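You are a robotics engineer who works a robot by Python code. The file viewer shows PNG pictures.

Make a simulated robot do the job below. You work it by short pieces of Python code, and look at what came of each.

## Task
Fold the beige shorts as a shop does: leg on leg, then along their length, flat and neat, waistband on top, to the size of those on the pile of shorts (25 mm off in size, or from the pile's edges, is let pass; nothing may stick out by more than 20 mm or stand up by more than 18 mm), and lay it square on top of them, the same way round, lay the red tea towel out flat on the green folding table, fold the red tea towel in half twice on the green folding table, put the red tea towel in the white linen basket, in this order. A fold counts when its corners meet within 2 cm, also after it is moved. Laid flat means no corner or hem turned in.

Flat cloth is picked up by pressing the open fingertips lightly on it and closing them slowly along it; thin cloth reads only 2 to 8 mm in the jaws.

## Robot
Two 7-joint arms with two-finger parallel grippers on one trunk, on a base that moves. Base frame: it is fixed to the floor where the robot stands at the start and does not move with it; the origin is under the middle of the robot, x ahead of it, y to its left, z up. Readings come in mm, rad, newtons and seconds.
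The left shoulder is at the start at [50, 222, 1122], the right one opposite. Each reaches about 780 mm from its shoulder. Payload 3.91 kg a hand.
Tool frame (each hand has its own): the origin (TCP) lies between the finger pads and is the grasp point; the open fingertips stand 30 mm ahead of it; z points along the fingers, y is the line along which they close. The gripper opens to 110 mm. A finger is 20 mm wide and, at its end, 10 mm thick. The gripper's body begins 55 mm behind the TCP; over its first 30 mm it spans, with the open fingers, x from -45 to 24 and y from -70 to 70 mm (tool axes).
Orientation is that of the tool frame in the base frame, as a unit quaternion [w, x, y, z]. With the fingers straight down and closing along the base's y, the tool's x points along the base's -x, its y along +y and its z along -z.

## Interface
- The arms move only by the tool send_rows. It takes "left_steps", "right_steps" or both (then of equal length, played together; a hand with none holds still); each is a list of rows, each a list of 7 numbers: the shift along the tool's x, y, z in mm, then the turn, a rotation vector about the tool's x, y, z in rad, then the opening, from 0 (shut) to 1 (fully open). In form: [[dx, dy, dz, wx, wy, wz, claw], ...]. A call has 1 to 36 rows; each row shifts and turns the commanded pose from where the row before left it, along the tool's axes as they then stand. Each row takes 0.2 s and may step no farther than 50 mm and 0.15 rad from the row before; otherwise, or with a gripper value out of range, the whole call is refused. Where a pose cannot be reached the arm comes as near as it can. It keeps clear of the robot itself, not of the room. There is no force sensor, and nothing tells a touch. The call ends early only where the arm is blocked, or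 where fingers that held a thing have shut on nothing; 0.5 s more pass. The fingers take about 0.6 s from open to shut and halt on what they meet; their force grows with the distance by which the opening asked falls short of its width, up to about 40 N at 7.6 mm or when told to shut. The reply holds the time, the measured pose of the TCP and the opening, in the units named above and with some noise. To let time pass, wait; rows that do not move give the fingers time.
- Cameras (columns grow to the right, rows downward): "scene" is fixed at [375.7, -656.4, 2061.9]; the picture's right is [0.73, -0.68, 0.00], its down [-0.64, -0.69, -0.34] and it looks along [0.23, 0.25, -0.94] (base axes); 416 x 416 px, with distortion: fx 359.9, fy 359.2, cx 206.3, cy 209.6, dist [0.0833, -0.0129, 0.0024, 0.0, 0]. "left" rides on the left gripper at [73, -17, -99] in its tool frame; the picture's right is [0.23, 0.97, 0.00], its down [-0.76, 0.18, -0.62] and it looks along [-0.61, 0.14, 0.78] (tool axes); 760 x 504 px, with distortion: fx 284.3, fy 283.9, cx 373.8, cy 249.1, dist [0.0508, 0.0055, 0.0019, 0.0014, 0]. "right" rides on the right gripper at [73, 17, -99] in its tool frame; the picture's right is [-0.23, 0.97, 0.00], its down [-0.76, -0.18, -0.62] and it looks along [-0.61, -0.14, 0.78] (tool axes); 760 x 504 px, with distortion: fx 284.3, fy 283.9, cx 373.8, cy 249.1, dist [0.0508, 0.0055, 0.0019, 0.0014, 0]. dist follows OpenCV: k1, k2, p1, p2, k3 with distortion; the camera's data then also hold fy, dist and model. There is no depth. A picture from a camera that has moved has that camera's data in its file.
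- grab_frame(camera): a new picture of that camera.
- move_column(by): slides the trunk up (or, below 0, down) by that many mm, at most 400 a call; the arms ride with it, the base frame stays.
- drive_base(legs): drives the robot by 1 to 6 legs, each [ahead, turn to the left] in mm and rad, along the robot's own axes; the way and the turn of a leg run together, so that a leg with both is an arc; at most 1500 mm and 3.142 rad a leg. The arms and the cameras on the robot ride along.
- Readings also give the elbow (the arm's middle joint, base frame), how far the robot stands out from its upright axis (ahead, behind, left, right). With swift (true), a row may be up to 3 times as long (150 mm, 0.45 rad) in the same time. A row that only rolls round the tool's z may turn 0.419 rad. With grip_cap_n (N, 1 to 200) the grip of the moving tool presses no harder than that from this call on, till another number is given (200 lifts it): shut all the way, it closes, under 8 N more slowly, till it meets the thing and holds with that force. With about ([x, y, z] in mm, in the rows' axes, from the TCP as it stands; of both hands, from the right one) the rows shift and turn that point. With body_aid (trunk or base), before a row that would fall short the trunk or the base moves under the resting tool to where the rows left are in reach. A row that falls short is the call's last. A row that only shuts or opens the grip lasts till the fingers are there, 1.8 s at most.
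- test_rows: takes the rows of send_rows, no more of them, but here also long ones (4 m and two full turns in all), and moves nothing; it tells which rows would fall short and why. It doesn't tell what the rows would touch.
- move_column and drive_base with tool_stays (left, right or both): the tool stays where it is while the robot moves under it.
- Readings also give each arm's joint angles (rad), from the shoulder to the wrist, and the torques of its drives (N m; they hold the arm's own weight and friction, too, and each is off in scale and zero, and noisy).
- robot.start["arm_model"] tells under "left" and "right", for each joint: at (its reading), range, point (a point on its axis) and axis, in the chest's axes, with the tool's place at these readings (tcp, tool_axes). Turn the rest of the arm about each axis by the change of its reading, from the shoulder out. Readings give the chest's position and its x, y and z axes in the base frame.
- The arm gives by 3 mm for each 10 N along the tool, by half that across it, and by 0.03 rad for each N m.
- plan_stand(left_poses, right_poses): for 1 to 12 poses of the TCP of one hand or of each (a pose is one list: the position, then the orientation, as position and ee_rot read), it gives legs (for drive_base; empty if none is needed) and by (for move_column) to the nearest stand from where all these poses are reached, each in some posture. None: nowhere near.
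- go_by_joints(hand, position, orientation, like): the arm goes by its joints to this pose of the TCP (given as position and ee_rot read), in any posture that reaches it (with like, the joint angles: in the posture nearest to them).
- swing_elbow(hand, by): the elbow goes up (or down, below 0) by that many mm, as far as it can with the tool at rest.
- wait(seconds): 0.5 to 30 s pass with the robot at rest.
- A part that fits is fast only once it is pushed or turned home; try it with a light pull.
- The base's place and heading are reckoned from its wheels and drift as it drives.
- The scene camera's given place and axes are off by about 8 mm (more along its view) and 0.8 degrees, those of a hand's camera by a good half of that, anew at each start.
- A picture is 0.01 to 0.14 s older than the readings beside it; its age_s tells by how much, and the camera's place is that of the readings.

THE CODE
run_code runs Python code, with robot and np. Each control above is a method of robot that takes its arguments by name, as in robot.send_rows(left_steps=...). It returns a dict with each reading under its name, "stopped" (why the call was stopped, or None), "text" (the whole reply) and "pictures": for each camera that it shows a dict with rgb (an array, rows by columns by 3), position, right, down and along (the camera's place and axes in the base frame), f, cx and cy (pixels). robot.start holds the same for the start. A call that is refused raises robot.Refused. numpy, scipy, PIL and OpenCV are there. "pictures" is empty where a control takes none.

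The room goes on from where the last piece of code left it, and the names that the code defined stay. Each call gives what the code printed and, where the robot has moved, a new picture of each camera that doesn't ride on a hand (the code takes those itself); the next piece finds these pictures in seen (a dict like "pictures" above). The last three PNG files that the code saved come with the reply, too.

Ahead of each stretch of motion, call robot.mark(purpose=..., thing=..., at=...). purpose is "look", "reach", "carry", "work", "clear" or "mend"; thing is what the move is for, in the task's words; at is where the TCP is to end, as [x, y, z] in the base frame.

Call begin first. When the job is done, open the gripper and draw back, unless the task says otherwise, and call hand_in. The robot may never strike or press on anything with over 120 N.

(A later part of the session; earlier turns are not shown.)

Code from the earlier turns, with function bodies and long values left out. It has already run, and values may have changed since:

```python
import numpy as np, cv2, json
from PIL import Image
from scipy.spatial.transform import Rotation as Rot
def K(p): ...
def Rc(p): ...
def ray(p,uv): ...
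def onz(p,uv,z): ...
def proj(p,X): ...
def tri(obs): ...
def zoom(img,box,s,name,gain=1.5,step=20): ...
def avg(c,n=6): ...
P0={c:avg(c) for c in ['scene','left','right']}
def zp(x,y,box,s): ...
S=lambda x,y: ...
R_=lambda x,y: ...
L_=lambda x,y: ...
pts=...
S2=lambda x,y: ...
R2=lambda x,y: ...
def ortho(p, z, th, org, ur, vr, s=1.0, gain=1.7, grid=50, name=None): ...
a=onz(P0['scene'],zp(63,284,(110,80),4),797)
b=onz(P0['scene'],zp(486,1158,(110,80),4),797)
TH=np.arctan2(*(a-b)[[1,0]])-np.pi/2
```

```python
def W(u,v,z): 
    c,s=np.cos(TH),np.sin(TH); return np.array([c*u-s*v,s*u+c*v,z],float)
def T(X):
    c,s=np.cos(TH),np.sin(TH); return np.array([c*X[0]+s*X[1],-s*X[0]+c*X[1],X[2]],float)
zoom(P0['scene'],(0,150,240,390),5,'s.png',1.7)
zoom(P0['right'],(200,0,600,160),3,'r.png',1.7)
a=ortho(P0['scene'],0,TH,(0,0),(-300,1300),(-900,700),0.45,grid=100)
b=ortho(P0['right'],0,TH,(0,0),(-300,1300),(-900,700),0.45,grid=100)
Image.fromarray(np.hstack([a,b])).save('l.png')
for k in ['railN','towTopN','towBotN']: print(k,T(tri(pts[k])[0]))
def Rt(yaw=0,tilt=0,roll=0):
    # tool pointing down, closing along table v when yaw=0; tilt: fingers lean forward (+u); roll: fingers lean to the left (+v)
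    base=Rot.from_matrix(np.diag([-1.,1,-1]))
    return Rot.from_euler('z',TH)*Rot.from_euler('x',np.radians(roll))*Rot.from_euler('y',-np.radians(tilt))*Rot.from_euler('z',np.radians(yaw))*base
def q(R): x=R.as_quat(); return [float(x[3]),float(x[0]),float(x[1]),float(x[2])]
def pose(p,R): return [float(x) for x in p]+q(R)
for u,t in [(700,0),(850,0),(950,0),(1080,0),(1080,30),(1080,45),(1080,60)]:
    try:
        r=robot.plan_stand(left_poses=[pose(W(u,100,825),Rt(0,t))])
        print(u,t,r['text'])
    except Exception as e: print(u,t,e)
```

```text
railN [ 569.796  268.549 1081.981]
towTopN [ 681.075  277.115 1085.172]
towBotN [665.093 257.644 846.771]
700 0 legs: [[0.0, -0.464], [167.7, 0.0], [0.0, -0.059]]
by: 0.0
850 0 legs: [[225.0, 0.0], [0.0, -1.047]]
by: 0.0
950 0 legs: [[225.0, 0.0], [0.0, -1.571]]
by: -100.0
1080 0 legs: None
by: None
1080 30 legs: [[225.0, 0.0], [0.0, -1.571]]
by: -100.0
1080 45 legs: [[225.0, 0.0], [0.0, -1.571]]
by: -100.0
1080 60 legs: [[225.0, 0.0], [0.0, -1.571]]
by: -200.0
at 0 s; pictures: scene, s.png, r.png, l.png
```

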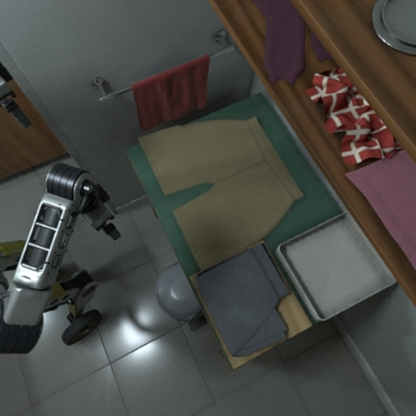

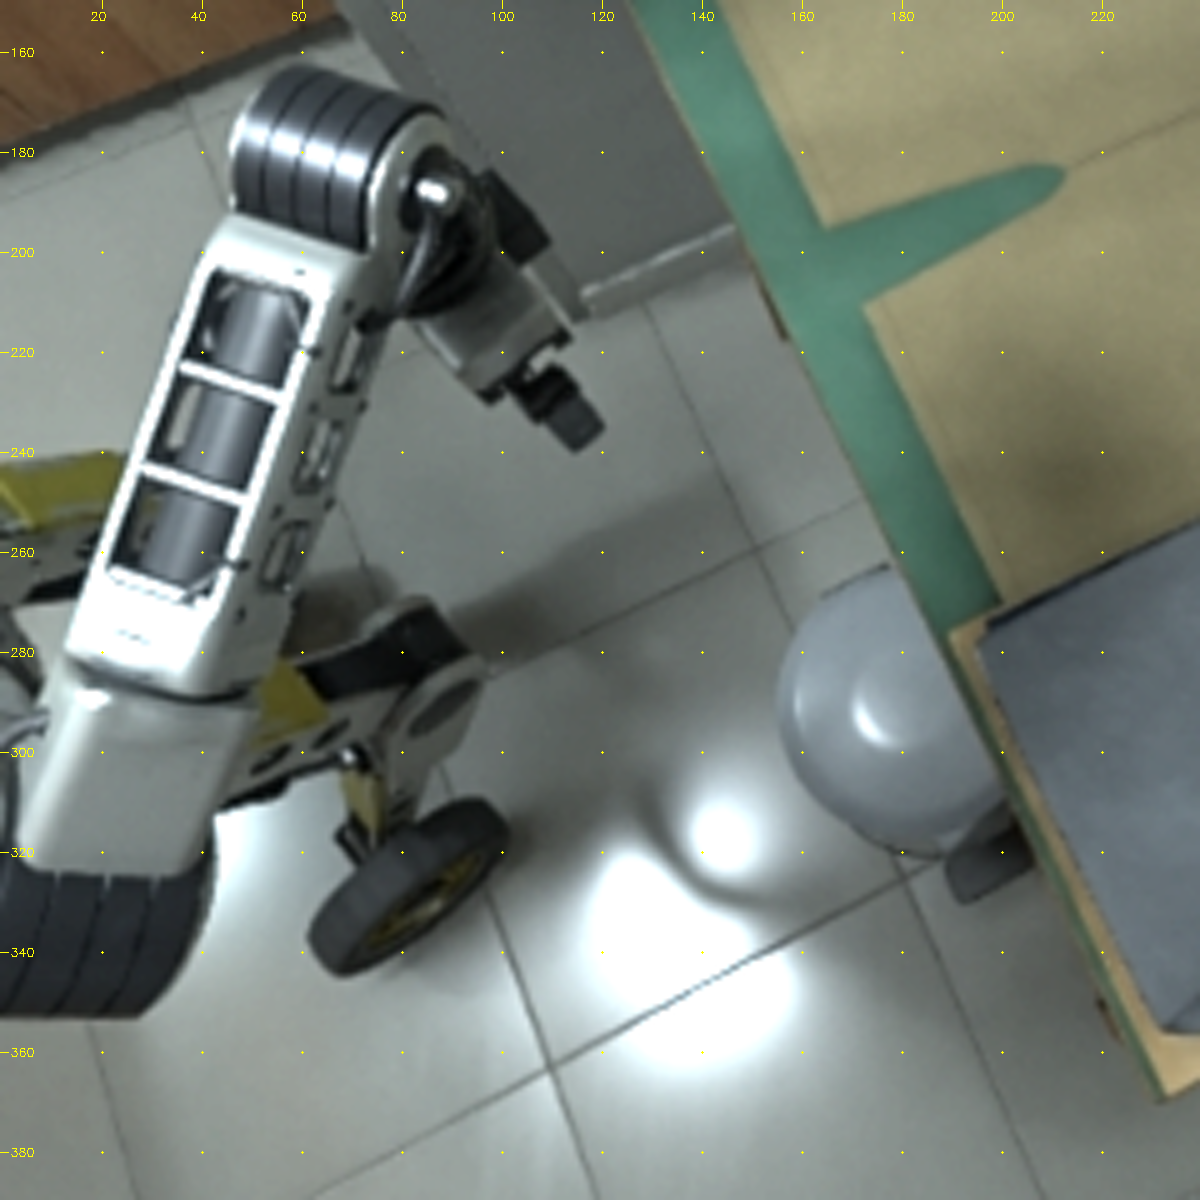

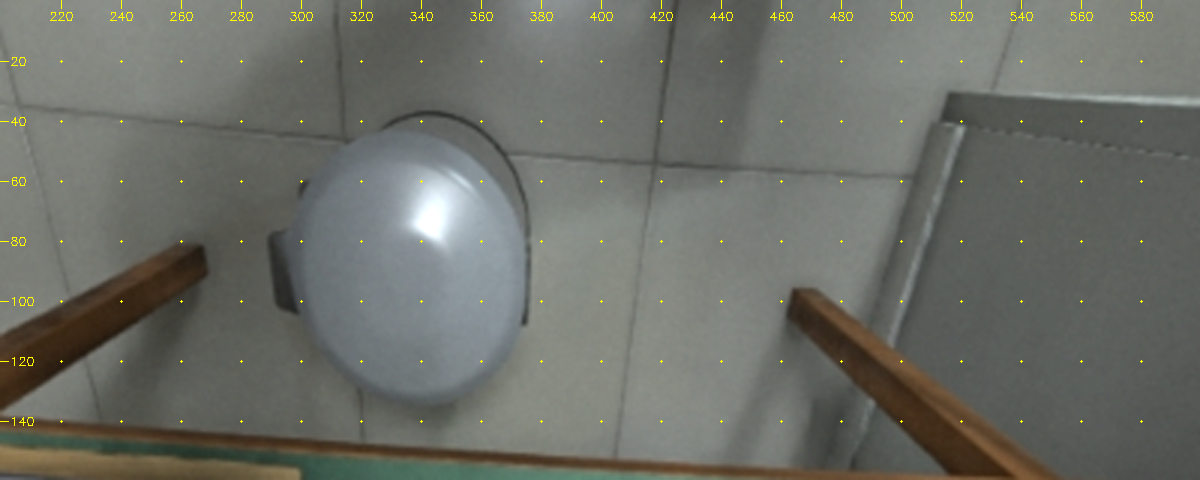

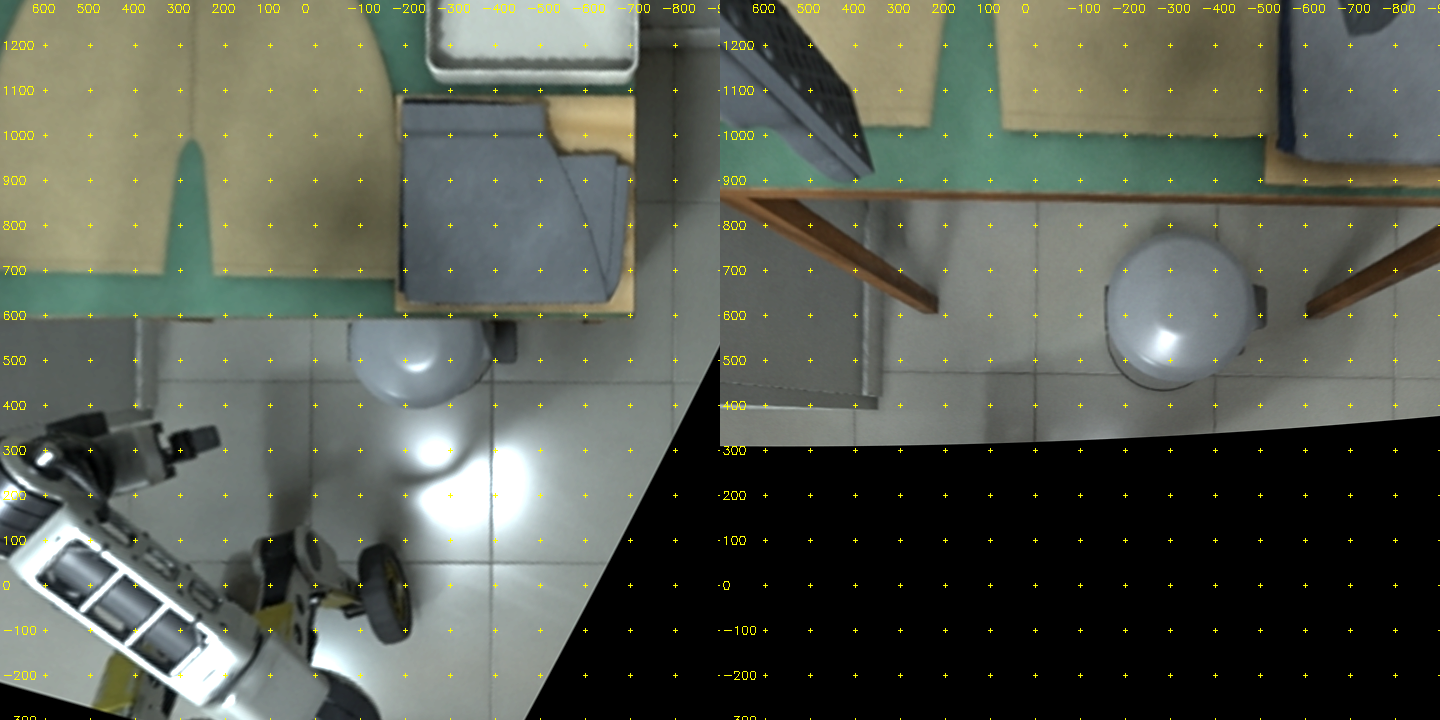

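```python
AM=robot.start['arm_model']
def fk(h,qq):
    m=AM[h]; R=np.eye(3); t=np.zeros(3); P=[];A=[]
    for i in range(7):
        p=R@np.array(m['point'][i])+t; a=R@np.array(m['axis'][i]); a/=np.linalg.norm(a); P.append(p);A.append(a)
        Ri=Rot.from_rotvec(a*(qq[i]-m['at'][i])).as_matrix()
        R=Ri@R; t=Ri@(t-p)+p
    return R@np.array(m['tcp'])+t, R@np.array(m['tool_axes']).T, np.array(P), np.array(A)
for h in ['left','right']:
    p,R,Pp,A=fk(h,np.zeros(7)); print(h,p,'\n',R,'\n',Pp,'\n',A)
r=robot.test_rows(left_steps=[[-200,0,400,0,0,0,1]],right_steps=[[-400,0,400,0,0,0,1]]); print(r['text'])
help(robot.send_rows)
print([x for x in dir(robot) if not x.startswith('_')])
a=P0['scene']['rgb'].astype(float)/255
zoom((a**0.6*255).astype(np.uint8),(0,220,130,370),8,'s.png',1.2,10)
```

```text
left [  50.061  222.369 -775.618] 
 [[-1.  0. -0.]
 [ 0.  1.  0.]
 [ 0.  0. -1.]] 
 [[  50.     157.8      0.   ]
 [  50.     222.2      0.   ]
 [  49.966  222.247  -89.271]
 [  69.993  222.3   -297.633]
 [  50.018  222.287 -389.732]
 [  50.029  222.314 -585.618]
 [  50.064  222.33  -640.618]] 
 [[ 0. -1.  0.]
 [ 1.  0.  0.]
 [-0. -0.  1.]
 [-0. -1. -0.]
 [-0. -0.  1.]
 [-0. -1. -0.]
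 [ 0. -0.  1.]]
right [  49.889 -222.152 -775.668] 
 [[-1.  0. -0.]
 [ 0.  1. -0.]
 [ 0. -0. -1.]] 
 [[  50.    -157.8      0.   ]
 [  50.    -222.2      0.   ]
 [  50.055 -222.165  -89.29 ]
 [  70.009 -222.26  -297.602]
 [  49.998 -222.179 -389.765]
 [  49.985 -222.159 -585.668]
 [  49.923 -222.167 -640.668]] 
 [[ 0. -1.  0.]
 [-1.  0.  0.]
 [-0.  0. -1.]
 [ 0. -1. -0.]
 [-0. -0. -1.]
 [-0. -1.  0.]
 [-0. -0. -1.]]
right hand would fall short: row 1 (row 1: joint 1, 2 at its end (1 is at the shoulder); short by 301.0 mm and 0.0 rad; no clear posture reaches the last pose from here; it does with the base 200.0 mm ahead and 0.0 to the left; with body_aid the robot looks for a place from which the rows are in reach)
Help on function call in module __main__:

call(**given)

['Refused', 'start']
at 0 s; pictures: scene, s.png
```

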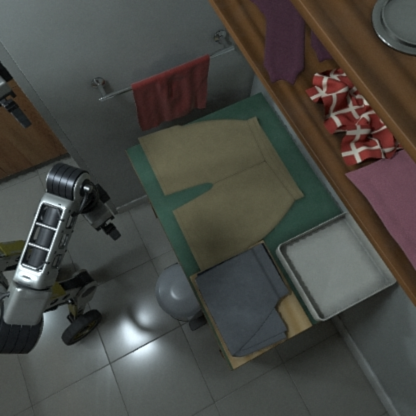

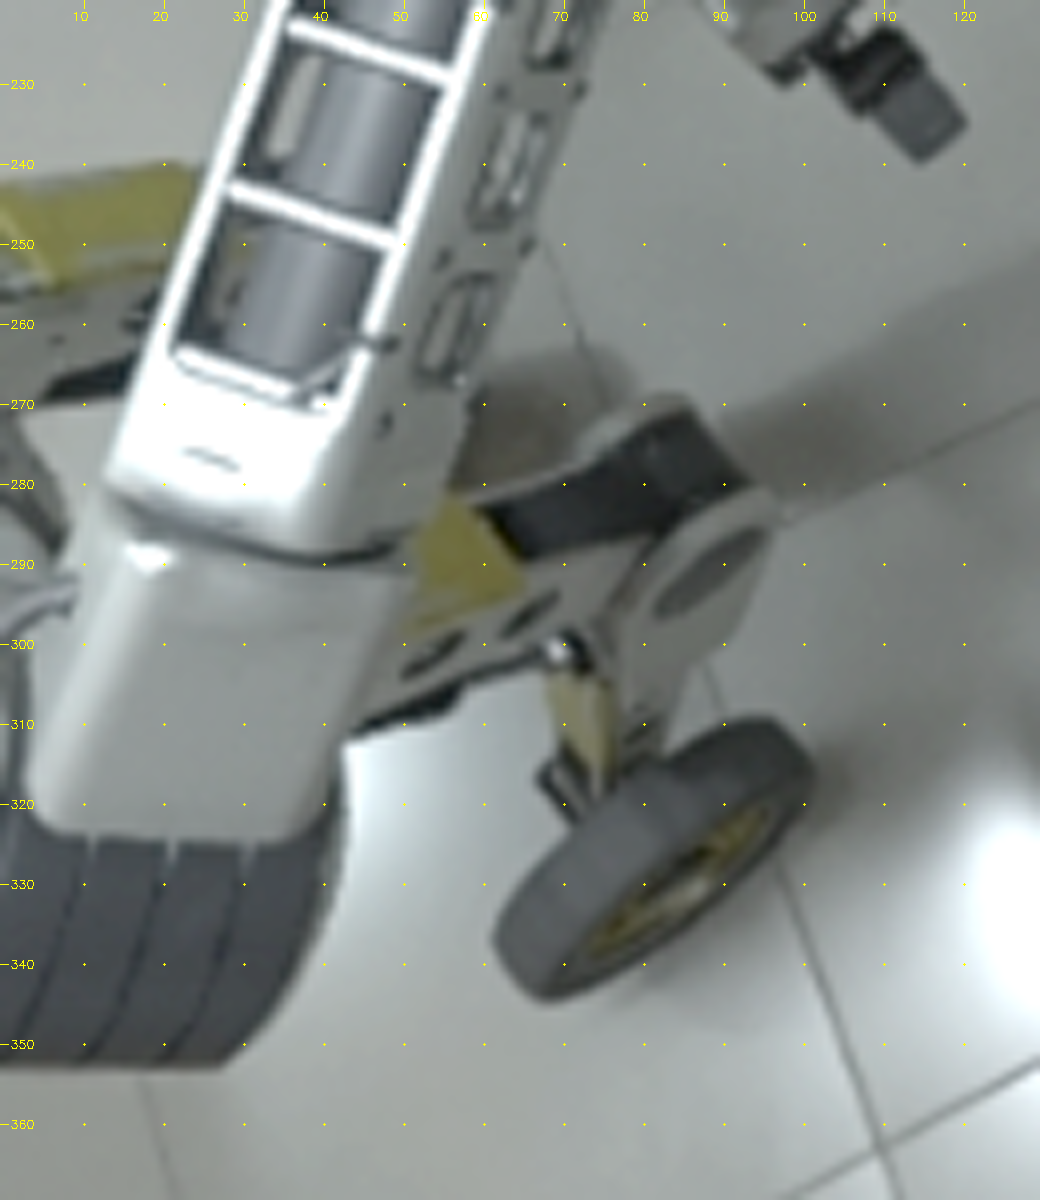

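```python
ps=P0['scene']
for nm,uv,zs in [('wheel hub',(84,330),[80,100,120]),('wheel front',(101,316),[100]),('wheel rear',(66,344),[100]),('knee out',(88,291),[300,350,400,450,500]),('knee front out',(96,282),[300,400,500]),('knee front in',(85,269),[300,400,500])]:
    print(nm,[onz(ps,uv,z).round() for z in zs])
RNG={h:np.array(AM[h]['range']) for h in AM}
def Rx(a): c,s=np.cos(a),np.sin(a); return np.array([[1,0,0],[0,c,-s],[0,s,c]])
def Ry(a): c,s=np.cos(a),np.sin(a); return np.array([[c,0,s],[0,1,0],[-s,0,c]])
def Rz(a): c,s=np.cos(a),np.sin(a); return np.array([[c,-s,0],[s,c,0],[0,0,1]])
D0=np.diag([-1.,1,-1])
def ik_all(h,p,R,phis=np.radians(np.arange(-180,180,5))):
    """p,R in chest frame. returns list of (phi,q,elbow,wrist,margin); phi=0 elbow down, + outward"""
    sg=1 if h=='left' else -1
    S=np.array([50,222.2*sg,0]); w=p-190*R[:,2]; d=np.linalg.norm(w-S)
    l1=np.hypot(20,297.6); l2=np.hypot(20,288)
    if d>585.3: return []
    a1=np.arctan2(20,297.6);a2=np.arctan2(20,288)
    q4=np.arccos(np.clip((d*d-l1*l1-l2*l2)/(2*l1*l2),-1,1))+a1+a2
    e0=np.array([20,0,-297.6]); w0=e0+Ry(-q4)@np.array([-20,0,-288])
    n0=w0/np.linalg.norm(w0); al=e0@n0; m0=e0-al*n0; rr=np.linalg.norm(m0); m0/=rr
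    n=(w-S)/d; dn=np.array([0,0,-1.]); dn=dn-(dn@n)*n; dn/=np.linalg.norm(dn); ou=np.cross(n,dn)*sg
    out=[]
    for ph in phis:
        m=np.cos(ph)*dn+np.sin(ph)*ou
        R3=np.stack([n,m,np.cross(n,m)],1)@np.stack([n0,m0,np.cross(n0,m0)],1).T
        a,b,c=Rot.from_matrix(R3).as_euler('YXZ')
        Rw=(R3@Ry(-q4)).T@R@D0.T
        e,f,g=Rot.from_matrix(Rw).as_euler('ZYZ')
        for (A,B,C) in [(a,b,c),(a+np.pi,np.pi-b,c+np.pi)]:
            for (E,F,G) in [(e,f,g),(e+np.pi,-f,g+np.pi)]:
                qq=np.array([-A,B*sg,C*sg,q4,E*sg,-F,G*sg]); qq=(qq+np.pi)%(2*np.pi)-np.pi
                mg=min((qq-RNG[h][:,0]).min(),(RNG[h][:,1]-qq).min())
                if mg>0: out.append((ph,qq,S+al*n+rr*m,w,mg))
    return out
for h in AM:
    p,R,Pp,A=fk(h,AM[h]['at']); s=ik_all(h,p,R)
    b=min(s,key=lambda x:np.linalg.norm(x[1]-AM[h]['at'])); print(h,np.degrees(b[0]),b[1],b[2],len(s))
    print([np.linalg.norm(fk(h,x[1])[0]-p).round(1) for x in s[::8]])
```

```text
wheel hub [array([ -45., -186.,   80.]), array([ -40., -191.,  100.]), array([ -36., -196.,  120.])]
wheel front [array([  62., -195.,  100.])]
wheel rear [array([-142., -183.,  100.])]
knee out [array([ 117., -109.,  300.]), array([ 124., -124.,  350.]), array([ 132., -140.,  400.]), array([ 139., -155.,  450.]), array([ 146., -171.,  500.])]
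knee front out [array([ 169., -100.,  300.]), array([ 181., -132.,  400.]), array([ 193., -164.,  500.])]
knee front in [array([168., -14., 300.]), array([180., -50., 400.]), array([192., -87., 500.])]
left 165.0 [ 2.765 -0.052 -2.497  0.869 -0.196  1.931 -2.587] [173.813 194.67  269.96 ] 10
[np.float64(0.1), np.float64(0.1)]
right 115.0 [-0.306  2.446  0.79   1.423  2.392 -1.904  0.492] [ 135.017 -401.98   222.299] 26
[np.float64(0.2), np.float64(0.0), np.float64(0.0), np.float64(0.0)]
at 0 s; pictures: none, as the robot has not moved
```

```python
def Ot(az=0,tilt=0,spin=0,roll=0):
    """orientation in the table frame (matrix)"""
    r=np.radians
    return Rx(r(roll))@Rz(r(az))@Ry(-r(tilt))@Rz(r(spin))@D0
def chk(h,st,p,R,verbose=True):
    uc,vc,hd,zc=st; M=Rz(np.radians(hd)); o=np.array([uc,vc,zc])
    s=ik_all(h,M.T@(np.array(p,float)-o),M.T@R)
    d=np.linalg.norm(M.T@(np.array(p,float)-190*R[:,2]-o)-[50,222.2*(1 if h=='left' else -1),0])
    br={}
    for ph,qq,e,w,mg in s:
        if mg>0.08 and abs(qq[2])<2.2: br.setdefault(('+' if qq[5]>0 else '-')+('p' if qq[6]>0 else 'n'),[]).append((int(round(np.degrees(ph))),qq,M@e+o))
    if verbose:
        print(h,st,p,'d=%d'%d)
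        for k,v in br.items():
            m=min(v,key=lambda x:abs(x[0]-40))
            print('    ',k,'phi',v[0][0],v[-1][0],'at',m[0],m[1].round(2),m[2].round())
    return br
st=(325,30,25,1080)
for spin in (0,180):
    print('SPIN',spin)
    chk('right',st,(1065,115,822),Ot(20,40,spin))
    chk('right',st,(1065,-40,980),Ot(0,40,spin))
    chk('right',st,(1065,-200,830),Ot(-20,35,spin))
    chk('left',st,(640,225,822),Ot(0,30,spin))
    chk('left',st,(660,-40,1050),Ot(0,30,spin))
    chk('left',(325,30,-35,1080),(650,-300,830),Ot(0,20,spin))
```

```text
SPIN 0
right (325, 30, 25, 1080) (1065, 115, 822) d=546
     -n phi -45 -15 at -15 [ 0.94 -0.1   0.24  0.88 -0.24 -1.1  -0.04] [681. -20. 922.]
     +p phi -45 -40 at -40 [ 1.02 -0.27  0.65  0.88  2.61  1.03  2.91] [668.  19. 943.]
     -p phi -10 120 at 40 [ 1.02  0.28 -0.65  0.88  0.42 -1.06  0.42] [ 725. -106.  943.]
     +n phi 35 120 at 40 [ 1.02  0.28 -0.65  0.88 -2.72  1.06 -2.72] [ 725. -106.  943.]
right (325, 30, 25, 1080) (1065, -40, 980) d=493
     -n phi -125 -20 at -20 [ 1.07 -0.02  0.39  1.28 -0.43 -1.57 -0.04] [710. -38. 955.]
     +p phi -125 -45 at -45 [ 1.21 -0.23  0.76  1.28  2.38  1.42  2.89] [694.  18. 991.]
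     -p phi -15 125 at 40 [ 1.11  0.58 -0.5   1.28  0.43 -1.57  0.58] [ 743. -191.  982.]
     +n phi 35 125 at 40 [ 1.11  0.58 -0.5   1.28 -2.71  1.57 -2.56] [ 743. -191.  982.]
right (325, 30, 25, 1080) (1065, -200, 830) d=507
     -n phi -125 -35 at -35 [ 0.93  0.04  0.81  1.19 -0.62 -1.27 -0.03] [698. -71. 913.]
     +p phi -125 -65 at -65 [ 1.17 -0.1   1.26  1.19  2.18  1.06  2.89] [711. -23. 971.]
     -p phi -30 115 at 40 [ 0.73  0.7  -0.25  1.19  0.32 -1.38  0.7 ] [ 695. -251.  921.]
     +n phi 45 115 at 45 [ 0.74  0.75 -0.33  1.19 -2.76  1.36 -2.4 ] [ 697. -260.  929.]
left (325, 30, 25, 1080) (640, 225, 822) d=285
     -n phi -15 -5 at -5 [ 0.08 -0.14 -0.5   2.26 -0.11 -1.87 -0.01] [335. 224. 789.]
     -p phi 0 115 at 40 [ 0.53  0.4  -0.93  2.26  0.4  -1.76  0.72] [373. 408. 845.]
     +n phi 40 115 at 40 [ 0.53  0.4  -0.93  2.26 -2.74  1.76 -2.42] [373. 408. 845.]
left (325, 30, 25, 1080) (660, -40, 1050) d=432
     -p phi 120 140 at 120 [ 2.2  -0.32 -1.48  1.62  1.63 -1.41  1.57] [ 526.  245. 1244.]
     +n phi 120 140 at 120 [ 2.2  -0.32 -1.48  1.62 -1.51  1.41 -1.57] [ 526.  245. 1244.]
left (325, 30, -35, 1080) (650, -300, 830) d=497
     -p phi 50 130 at 50 [ 1.05 -0.21 -1.17  1.26  0.55 -1.93  1.77] [655. -27. 944.]
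     +n phi 50 130 at 50 [ 1.05 -0.21 -1.17  1.26 -2.59  1.93 -1.37] [655. -27. 944.]
SPIN 180
right (325, 30, 25, 1080) (1065, 115, 822) d=546
     -p phi -45 -40 at -40 [ 1.02 -0.27  0.65  0.88 -0.54 -1.03  2.91] [668.  19. 943.]
     +n phi -45 -30 at -30 [ 0.98 -0.21  0.49  0.88  2.72  1.06 -0.16] [672.   4. 932.]
     -n phi 20 120 at 40 [ 1.02  0.28 -0.65  0.88  0.42 -1.06 -2.72] [ 725. -106.  943.]
     +p phi 35 120 at 40 [ 1.02  0.28 -0.65  0.88 -2.72  1.06  0.42] [ 725. -106.  943.]
right (325, 30, 25, 1080) (1065, -40, 980) d=493
     -p phi -125 -45 at -45 [ 1.21 -0.23  0.76  1.28 -0.76 -1.42  2.89] [694.  18. 991.]
     +n phi -125 -20 at -20 [ 1.07 -0.02  0.39  1.28  2.71  1.57 -0.04] [710. -38. 955.]
     +p phi -15 125 at 40 [ 1.11  0.58 -0.5   1.28 -2.71  1.57  0.58] [ 743. -191.  982.]
     -n phi 10 125 at 40 [ 1.11  0.58 -0.5   1.28  0.43 -1.57 -2.56] [ 743. -191.  982.]
right (325, 30, 25, 1080) (1065, -200, 830) d=507
     -p phi -125 -65 at -65 [ 1.17 -0.1   1.26  1.19 -0.96 -1.06  2.89] [711. -23. 971.]
     +n phi -125 -35 at -35 [ 0.93  0.04  0.81  1.19  2.52  1.27 -0.03] [698. -71. 913.]
     +p phi -30 115 at 45 [ 0.74  0.75 -0.33  1.19 -2.76  1.36  0.74] [ 697. -260.  929.]
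     -n phi -5 115 at 40 [ 0.73  0.7  -0.25  1.19  0.32 -1.38 -2.44] [ 695. -251.  921.]
left (325, 30, 25, 1080) (640, 225, 822) d=285
     -n phi 10 115 at 40 [ 0.53  0.4  -0.93  2.26  0.4  -1.76 -2.42] [373. 408. 845.]
     +p phi 40 115 at 40 [ 0.53  0.4  -0.93  2.26 -2.74  1.76  0.72] [373. 408. 845.]
left (325, 30, 25, 1080) (660, -40, 1050) d=432
     -n phi 120 140 at 120 [ 2.2  -0.32 -1.48  1.62  1.63 -1.41 -1.57] [ 526.  245. 1244.]
     +p phi 120 140 at 120 [ 2.2  -0.32 -1.48  1.62 -1.51  1.41  1.57] [ 526.  245. 1244.]
left (325, 30, -35, 1080) (650, -300, 830) d=497
     -n phi 50 130 at 50 [ 1.05 -0.21 -1.17  1.26  0.55 -1.93 -1.37] [655. -27. 944.]
     +p phi 50 130 at 50 [ 1.05 -0.21 -1.17  1.26 -2.59  1.93  1.77] [655. -27. 944.]
at 0 s; pictures: none, as the robot has not moved
```

```python
def chk(h,st,p,R,want=(0,40,90,140),sg6=None):
    uc,vc,hd,zc=st; M=Rz(np.radians(hd)); o=np.array([uc,vc,zc])
    s=ik_all(h,M.T@(np.array(p,float)-o),M.T@R)
    d=np.linalg.norm(M.T@(np.array(p,float)-190*R[:,2]-o)-[50,222.2*(1 if h=='left' else -1),0])
    br={}
    for ph,qq,e,w,mg in s:
        if mg>0.06: br.setdefault(('+' if qq[5]>0 else '-')+('A' if qq[1]<1.57 else 'B'),[]).append((int(round(np.degrees(ph))),qq,M@e+o))
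    print(h,st,p,'d=%d'%d)
    for k,v in br.items():
        if sg6 and k[0]!=sg6: continue
        ph=[x[0] for x in v]; seg=np.split(ph,np.where(np.diff(ph)>5)[0]+1)
        print('    ',k,'phi',[(int(a[0]),int(a[-1])) for a in seg])
        if k[1]=='A':
          for m in sorted({min(range(len(v)),key=lambda i:abs(v[i][0]-w)) for w in want}):
            m=v[m]; print('        at',m[0],m[1].round(2),m[2].round())
zc=1122
chk('right',(330,25,10,zc),(650,220,822),Ot(45,30),sg6='-')
chk('right',(330,25,10,zc),(700,-30,900),Ot(0,20),sg6='-')
chk('right',(330,25,-40,zc),(700,-50,900),Ot(10,35),sg6='-')
chk('right',(330,25,-40,zc),(650,-300,830),Ot(-45,25),sg6='-')
chk('left',(330,25,-40,zc),(1070,115,822),Ot(0,25))
chk('left',(330,25,-40,zc),(1070,-40,950),Ot(0,30))
chk('left',(330,25,-40,zc),(1070,-190,825),Ot(-15,40))
```

```text
right (330, 25, 10, 1122) (650, 220, 822) d=399
     -A phi [(-5, 135)]
        at 0 [ 0.21 -0.28 -0.91  1.78 -0.16 -1.63  0.28] [471. -76. 850.]
        at 40 [ 0.69 -0.04 -1.29  1.78  0.3  -1.59  0.82] [ 603. -121.  897.]
        at 90 [ 1.35 -0.04 -1.85  1.78  0.76 -1.24  1.41] [ 696. -104. 1052.]
        at 135 [ 1.88 -0.33 -2.27  1.78  1.   -0.75  1.87] [ 662.  -31. 1195.]
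right (330, 25, 10, 1122) (700, -30, 900) d=270
     -A phi [(65, 145)]
        at 65 [ 0.99  0.62 -1.17  2.32  0.87 -1.94  1.59] [ 658. -304.  990.]
        at 90 [ 1.48  0.69 -1.66  2.32  1.08 -1.6   1.82] [ 686. -313. 1099.]
        at 140 [ 2.27  0.3  -2.45  2.32  1.31 -0.84  2.13] [ 658. -219. 1295.]
right (330, 25, -40, 1122) (700, -50, 900) d=388
     -A phi [(10, 140)]
        at 10 [ 0.41 -0.33 -0.99  1.83  0.06 -1.73  0.22] [ 391. -168.  874.]
        at 40 [ 0.79 -0.15 -1.23  1.83  0.42 -1.63  0.63] [ 428. -265.  922.]
        at 90 [ 1.46 -0.08 -1.71  1.83  0.87 -1.2   1.19] [ 478. -332. 1088.]
        at 140 [ 2.11 -0.33 -2.15  1.83  1.09 -0.61  1.68] [ 484. -249. 1254.]
right (330, 25, -40, 1122) (650, -300, 830) d=392
     -A phi [(-10, 145)]
        at 0 [ 0.33 -0.18 -0.49  1.81 -0.25 -1.81  0.5 ] [ 350. -200.  852.]
        at 40 [ 0.68  0.23 -0.95  1.81  0.31 -1.8   1.07] [ 341. -341.  901.]
        at 90 [ 1.36  0.38 -1.74  1.81  0.88 -1.4   1.64] [ 378. -426. 1060.]
        at 140 [ 1.95  0.04 -2.44  1.81  1.24 -0.79  2.01] [ 442. -359. 1219.]
left (330, 25, -40, 1122) (1070, 115, 822) d=497
     -A phi [(-145, 125)]
        at 0 [ 0.6   0.37  0.48  1.25 -0.04 -1.52  0.09] [716. 142. 906.]
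        at 40 [ 0.5   0.76 -0.04  1.25  0.49 -1.42  0.5 ] [735. 241. 941.]
        at 90 [ 1.    1.17 -1.19  1.25  1.08 -1.06  0.88] [ 771.  293. 1057.]
        at 125 [ 1.81  1.08 -2.43  1.25  1.49 -0.71  1.01] [ 791.  263. 1143.]
     +A phi [(-145, -30), (30, 125)]
        at -30 [0.8  0.13 0.86 1.25 2.7  1.44 2.93] [714.  65. 926.]
        at 40 [ 0.5   0.76 -0.04  1.25 -2.66  1.42 -2.65] [735. 241. 941.]
        at 90 [ 1.    1.17 -1.19  1.25 -2.07  1.06 -2.27] [ 771.  293. 1057.]
        at 125 [ 1.81  1.08 -2.43  1.25 -1.65  0.71 -2.13] [ 791.  263. 1143.]
left (330, 25, -40, 1122) (1070, -40, 950) d=506
     -A phi [(-145, 130)]
        at 0 [ 0.95  0.23  0.16  1.2  -0.2  -1.68  0.34] [746.  60. 970.]
        at 40 [ 1.01  0.61 -0.45  1.2   0.41 -1.63  0.73] [ 785.  147. 1005.]
        at 90 [ 1.55  0.87 -1.56  1.2   1.1  -1.3   1.09] [ 808.  195. 1118.]
        at 130 [ 2.04  0.7  -2.5   1.2   1.64 -0.91  1.17] [ 795.  163. 1214.]
     +A phi [(-115, -80), (-10, -10), (40, 130)]
        at -10 [ 0.97  0.14  0.31  1.2   2.79  1.65 -2.9 ] [736.  37. 972.]
        at 40 [ 1.01  0.61 -0.45  1.2  -2.73  1.63 -2.41] [ 785.  147. 1005.]
        at 90 [ 1.55  0.87 -1.56  1.2  -2.04  1.3  -2.05] [ 808.  195. 1118.]
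        at 130 [ 2.04  0.7  -2.5   1.2  -1.5   0.91 -1.97] [ 795.  163. 1214.]
     -B phi [(135, 135)]
     +B phi [(135, 135)]
left (330, 25, -40, 1122) (1070, -190, 825) d=566
     -A phi [(-140, 140)]
        at 0 [ 0.97  0.06  0.04  0.67 -0.28 -0.99  0.44] [719.  12. 971.]
        at 40 [ 1.04  0.27 -0.64  0.67  0.23 -1.    0.72] [752.  49. 988.]
        at 90 [ 1.29  0.39 -1.55  0.67  0.88 -0.85  1.02] [ 781.   62. 1045.]
        at 140 [ 1.56  0.28 -2.47  0.67  1.6  -0.58  1.16] [ 777.   30. 1102.]
     +A phi [(-140, -135), (-35, -5), (50, 140)]
        at -5 [ 0.97  0.03  0.12  0.67  2.8   0.99 -2.73] [715.   6. 971.]
        at 50 [ 1.07  0.31 -0.81  0.67 -2.78  0.98 -2.36] [760.  55. 997.]
        at 90 [ 1.29  0.39 -1.55  0.67 -2.26  0.85 -2.13] [ 781.   62. 1045.]
        at 140 [ 1.56  0.28 -2.47  0.67 -1.54  0.58 -1.99] [ 777.   30. 1102.]
at 0 s; pictures: none, as the robot has not moved
```

```python
from scipy.spatial.transform import Slerp
from scipy.interpolate import CubicSpline, PchipInterpolator
TH0=float(TH); FR={'th':TH0,'o':np.zeros(3)}   # table frame in the (odometry) base frame
def W(p): return Rz(FR['th'])@np.array(p,float)+FR['o']
def T(X): return Rz(-FR['th'])@(np.array(X,float)-FR['o'])
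def WR(R): return Rz(FR['th'])@R
def TR(R): return Rz(-FR['th'])@R
def q2m(a): return Rot.from_quat([a[1],a[2],a[3],a[0]]).as_matrix()
def m2q(R): return q(Rot.from_matrix(R))
ST={'r':robot.start}; CMD={}; GR={'left':1.0,'right':1.0}
def meas(h,r=None):
    r=r or ST['r']; return np.array(r[h+'_position'],float),q2m(r[h+'_ee_rot'])
def sync(hs=('left','right')):
    for h in hs: CMD[h]=meas(h)
sync()
def show(r=None):
    r=r or ST['r']
    if r.get('stopped'): print('STOPPED',r['stopped'])
    x=r['robot x, y, heading']; print('t',r['clock'],'base',T([x[0],x[1],0])[:2].round(),round(np.degrees(x[2]-FR['th']),1),'chest z',r['chest position'][2])
    for h in ('left','right'):
        p,R=meas(h,r); print(h,T(p).round(1),'err',(Rz(-FR['th'])@(p-CMD[h][0])).round(1),round(np.degrees(Rot.from_matrix(R@CMD[h][1].T).magnitude()),1),'w',r[h+'_grip_width'],'elb',T(r[h+'_elbow']).round(),'q',np.round(r[h+'_joint angles'],2))
def stand(r=None):
    r=r or ST['r']; c=T(r['chest position']); return (c[0],c[1],np.degrees(r['robot x, y, heading'][2]-FR['th']),c[2])
def solve(h,st,p,R,phi,sg6=-1):
    uc,vc,hd,zc=st; M=Rz(np.radians(hd)); o=np.array([uc,vc,zc])
    s=[x for x in ik_all(h,M.T@(np.array(p,float)-o),M.T@R) if x[1][5]*sg6>0 and x[1][1]<1.57]
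    m=min(s,key=lambda x:abs(np.degrees(x[0])-phi)); return m[1],M@m[2]+o,np.degrees(m[0])
def preview(h,q1,st=None,n=9):
    st=st or stand(); M=Rz(np.radians(st[2])); o=np.array([st[0],st[1],st[3]])
    q0=np.array(ST['r'][h+'_joint angles'])
    for s in np.linspace(0,1,n):
        p,R,Pp,A=fk(h,q0+(q1-q0)*s); print('  ',round(s,2),'tcp',(M@p+o).round(),'wrist',(M@Pp[5]+o).round(),'elb',(M@Pp[3]+o).round())
st=stand(); print(st)
pR,RR=(391,56,980),Ot(6,35,45); qR,e,ph=solve('right',st,pR,RR,50); print(qR,e,ph); preview('right',qR)
pL,RL=(424,166,1167),Ot(-19,80,0); qL,e,ph=solve('left',st,pL,RL,5); print(qL,e,ph); preview('left',qL)
def Ts(uv,z): return T(onz(P0['scene'],uv,z)).round()
print('cabinet plinth',Ts((0,180),0),Ts((67,154),0))
print('wall end (left cam)',T(onz(P0['left'],(410,69),0)).round(), 'cab',T(onz(P0['left'],(500,127),0)).round(),T(onz(P0['left'],(605,5),0)).round())
```

```text
(np.float64(0.0), np.float64(0.0), np.float64(16.249503659692753), np.float64(1122.1))
[ 1.429  0.388 -1.393  2.209  0.937 -1.952  1.029] [ 405.945 -211.558 1085.51 ] 80.0
   0.0 tcp [ 443. -171. 1263.] wrist [ 443. -172. 1453.] elb [ 239. -347. 1347.]
   0.12 tcp [ 446. -291. 1223.] wrist [ 443. -294. 1413.] elb [ 206. -416. 1303.]
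   0.25 tcp [ 440. -361. 1146.] wrist [ 446. -371. 1335.] elb [ 191. -463. 1235.]
   0.38 tcp [ 439. -368. 1056.] wrist [ 459. -384. 1244.] elb [ 200. -481. 1159.]
   0.5 tcp [ 448. -317.  981.] wrist [ 476. -333. 1168.] elb [ 234. -469. 1090.]
   0.62 tcp [ 457. -227.  940.] wrist [ 479. -234. 1129.] elb [ 283. -429. 1043.]
   0.75 tcp [ 455. -123.  935.] wrist [ 448. -119. 1124.] elb [ 338. -367. 1027.]
   0.88 tcp [433. -23. 954.] wrist [ 378.  -18. 1135.] elb [ 383. -292. 1044.]
   1.0 tcp [391.  56. 980.] wrist [ 283.   45. 1136.] elb [ 406. -212. 1086.]
[ 0.734 -0.113 -0.249  2.312  0.364 -1.63   0.046] [200.301 249.628 916.021] 5.0
   0.0 tcp [ 366.  169. 1322.] wrist [ 367.  169. 1512.] elb [ 114.  238. 1391.]
   0.12 tcp [ 416.   43. 1214.] wrist [ 423.  110. 1391.] elb [ 173.  249. 1353.]
   0.25 tcp [ 395.  -88. 1168.] wrist [ 421.   49. 1297.] elb [ 221.  257. 1303.]
   0.38 tcp [ 353. -177. 1197.] wrist [ 383.    5. 1246.] elb [ 256.  264. 1244.]
   0.5 tcp [ 337. -196. 1268.] wrist [ 337.   -9. 1236.] elb [ 276.  267. 1178.]
   0.62 tcp [ 360. -147. 1328.] wrist [ 303.   16. 1247.] elb [ 281.  268. 1109.]
   0.75 tcp [ 404.  -50. 1336.] wrist [ 285.   73. 1255.] elb [ 270.  266. 1040.]
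   0.88 tcp [ 436.   63. 1276.] wrist [ 271.  150. 1240.] elb [243. 259. 974.]
   1.0 tcp [ 424.  166. 1167.] wrist [ 247.  227. 1200.] elb [200. 250. 916.]
cabinet plinth [-160.  882.    0.] [259. 876.   0.]
wall end (left cam) [373. 343.   0.] cab [362. 841.   0.] [-113.  859.    0.]
at 0 s; pictures: none, as the robot has not moved
```

```python
chk('right',(112,36,20,1122),(632,260,803),Ot(6,57,90),sg6='-',want=(40,70))
pR,RR=(440,100,930),Ot(6,55,60); qR,e,ph=solve('right',st,pR,RR,55); print(qR,e,ph); preview('right',qR,n=7)
pL,RL=(415,120,1170),Ot(-22,80,0); qL,e,ph=solve('left',st,pL,RL,-5); print(qL,e,ph); preview('left',qL,n=7)
```

```text
right (112, 36, 20, 1122) (632, 260, 803) d=512
     -A phi [(5, 135)]
        at 40 [ 0.75 -0.11 -1.13  1.16 -0.35 -1.36 -0.18] [412. -39. 912.]
        at 70 [ 1.02 -0.04 -1.55  1.16  0.04 -1.4   0.11] [462. -39. 968.]
[ 0.908  0.233 -1.265  2.03  -0.016 -1.934  0.323] [ 350.332 -181.737  946.081] 55.0
   0.0 tcp [ 443. -171. 1263.] wrist [ 443. -172. 1453.] elb [ 239. -347. 1347.]
   0.17 tcp [ 467. -349. 1179.] wrist [ 465. -331. 1368.] elb [ 212. -435. 1274.]
   0.33 tcp [ 460. -431. 1038.] wrist [ 479. -399. 1225.] elb [ 207. -478. 1169.]
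   0.5 tcp [ 465. -396.  902.] wrist [ 492. -347. 1083.] elb [ 230. -466. 1060.]
   0.67 tcp [ 489. -268.  825.] wrist [ 481. -203. 1003.] elb [ 274. -402.  976.]
   0.83 tcp [498. -84. 837.] wrist [ 415.  -35. 1001.] elb [ 321. -300.  937.]
   1.0 tcp [440. 100. 930.] wrist [ 285.   84. 1039.] elb [ 350. -182.  946.]
[ 0.675 -0.361 -0.294  2.32   0.196 -1.69  -0.098] [196.854 173.675 918.247] -5.0
   0.0 tcp [ 366.  169. 1322.] wrist [ 367.  169. 1512.] elb [ 114.  238. 1391.]
   0.17 tcp [ 415.  -12. 1172.] wrist [ 429.   72. 1342.] elb [ 195.  240. 1335.]
   0.33 tcp [ 348. -179. 1145.] wrist [ 386.  -16. 1234.] elb [ 252.  238. 1257.]
   0.5 tcp [ 293. -240. 1240.] wrist [ 310.  -52. 1215.] elb [ 281.  231. 1168.]
   0.67 tcp [ 325. -170. 1335.] wrist [ 262.  -16. 1244.] elb [ 280.  218. 1076.]
   0.83 tcp [ 400.  -23. 1315.] wrist [ 252.   79. 1252.] elb [252. 199. 990.]
   1.0 tcp [ 415.  120. 1170.] wrist [ 241.  190. 1203.] elb [197. 174. 918.]
at 0 s; pictures: none, as the robot has not moved
```

```python
def gj(h,p,R,like):
    r=robot.go_by_joints(hand=h,position=[float(x) for x in W(p)],orientation=m2q(WR(R)),like=[float(x) for x in like])
    ST['r']=r; CMD[h]=(W(p),WR(R)); show(r); return r
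def mark(purpose,thing,p): robot.mark(purpose=purpose,thing=thing,at=[float(round(x,1)) for x in W(p)])
pR,RR=(460,110,955),Ot(8,58,50); qR,e,ph=solve('right',st,pR,RR,55); print(qR,e,ph)
mark('reach','beige shorts',pR); gj('right',pR,RR,qR)
pL,RL=(420,130,1170),Ot(-20,80,0); qL,e,ph=solve('left',st,pL,RL,0); print(qL,e,ph)
mark('reach','beige shorts',pL); gj('left',pL,RL,qL)
P1={c:avg(c) for c in ['scene','left','right']}
zoom(P1['left'],(0,0,760,504),2,'l.png',1.5,40); zoom(P1['right'],(0,0,760,504),2,'r.png',1.5,40)
```

```text
[ 0.943  0.223 -1.217  1.998 -0.026 -1.881  0.423] [ 356.157 -177.141  954.863] 55.0
t 5.4 base [-2. -0.] 16.2 chest z 1122.3
left [ 367.2  167.9 1322.1] err [ 0.   0.  -0.2] 0.0 w 110.0 elb [ 115.  238. 1392.] q [ 2.76 -0.04 -2.47  0.87 -0.22  1.93 -2.57]
right [460.1 110.6 954.5] err [ 0.1  0.6 -0.5] 0.2 w 110.0 elb [ 367. -181.  974.] q [ 1.02  0.24 -1.29  1.99  0.05 -1.88  0.51]
[ 0.705 -0.276 -0.31   2.312  0.218 -1.666 -0.018] [201.151 199.545 917.577] 0.0
t 10.3 base [-2. -0.] 16.2 chest z 1122.3
left [ 419.6  130.8 1169.4] err [-0.4  0.8 -0.6] 0.2 w 110.0 elb [ 156.  468. 1173.] q [ 1.78  0.74 -1.45  2.32  0.55 -1.    1.36]
right [460.2 110.4 955.1] err [0.2 0.4 0.1] 0.2 w 110.0 elb [ 368. -180.  974.] q [ 1.02  0.24 -1.29  1.99  0.05 -1.88  0.51]
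at 10 s; pictures: scene, l.png, r.png
```

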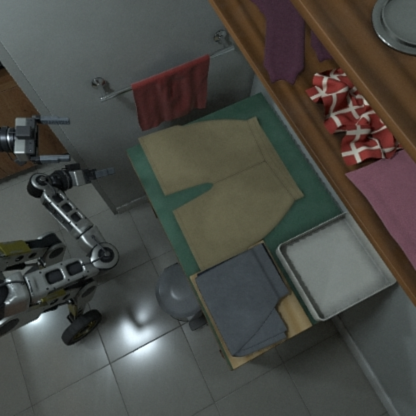

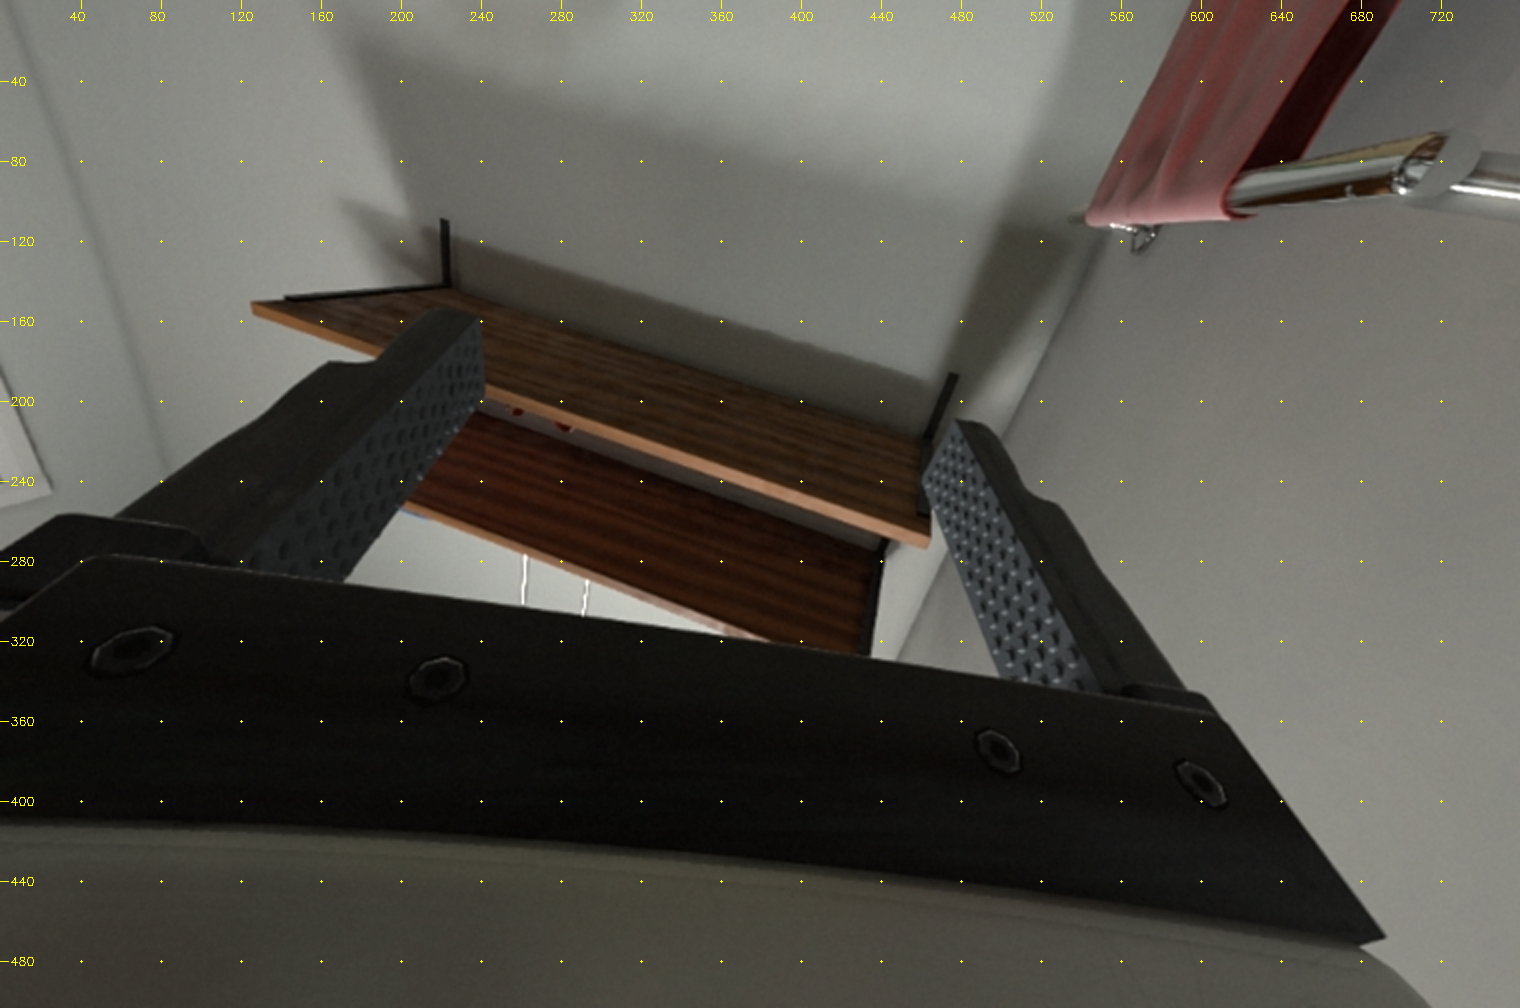

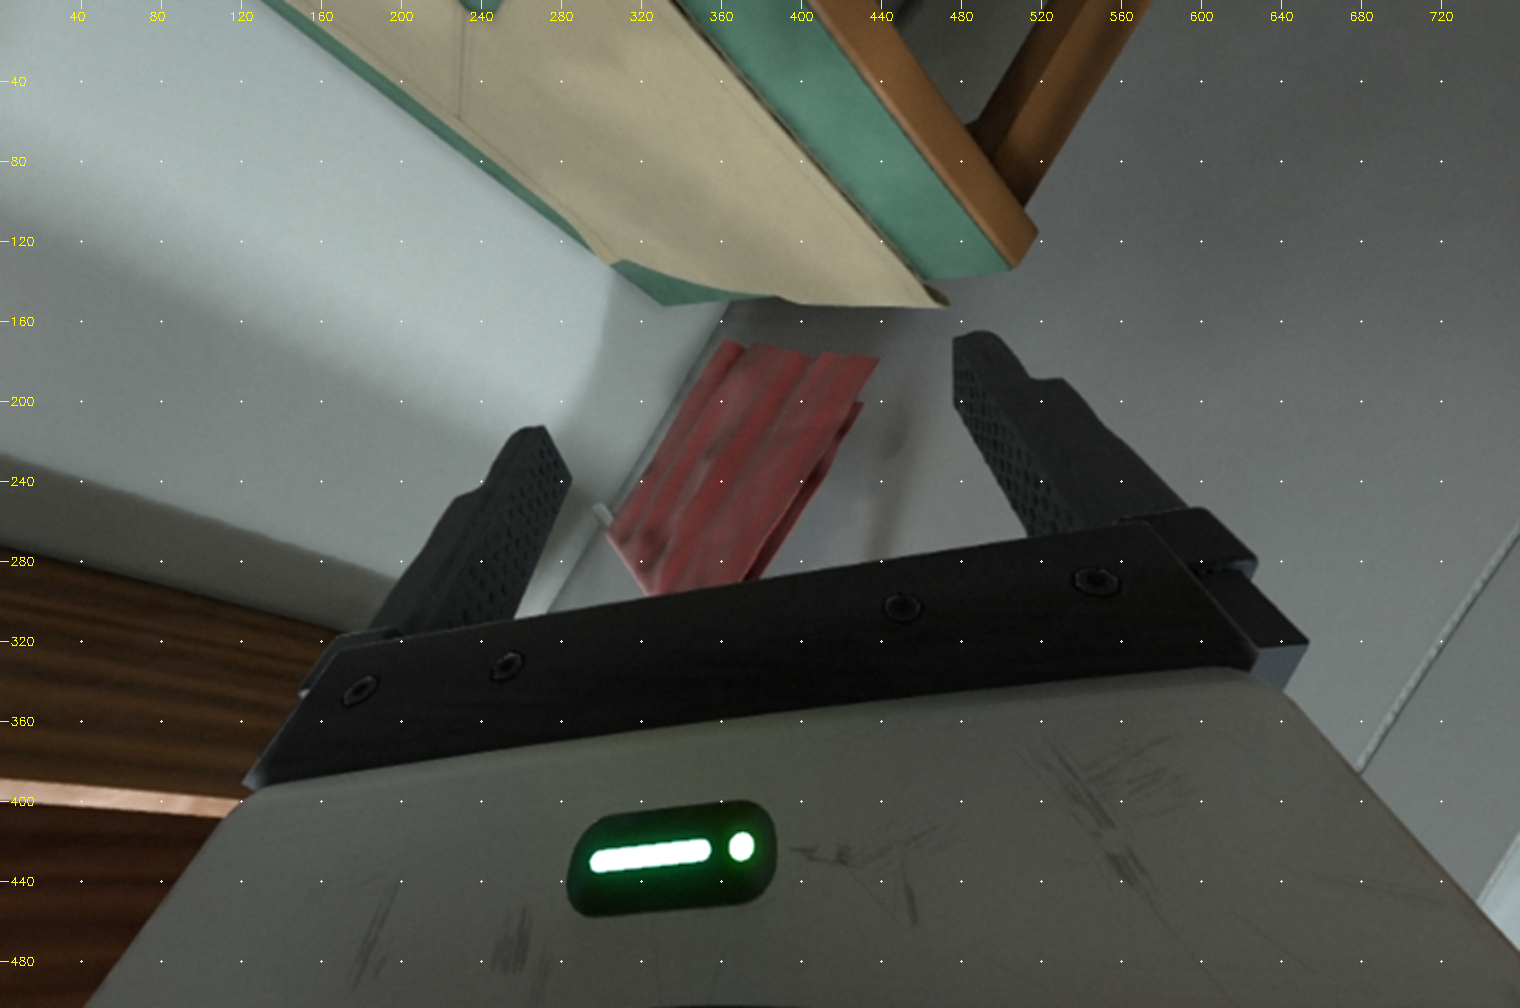

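```python
zoom(P1['right'],(280,90,540,220),5,'r.png',1.7,20)
zoom(P1['right'],(120,0,380,140),5,'l.png',1.4,20)
zoom(P1['scene'],(0,100,160,360),5,'s.png',2.0,10)
```

```text
at 10 s; pictures: r.png, l.png, s.png
```

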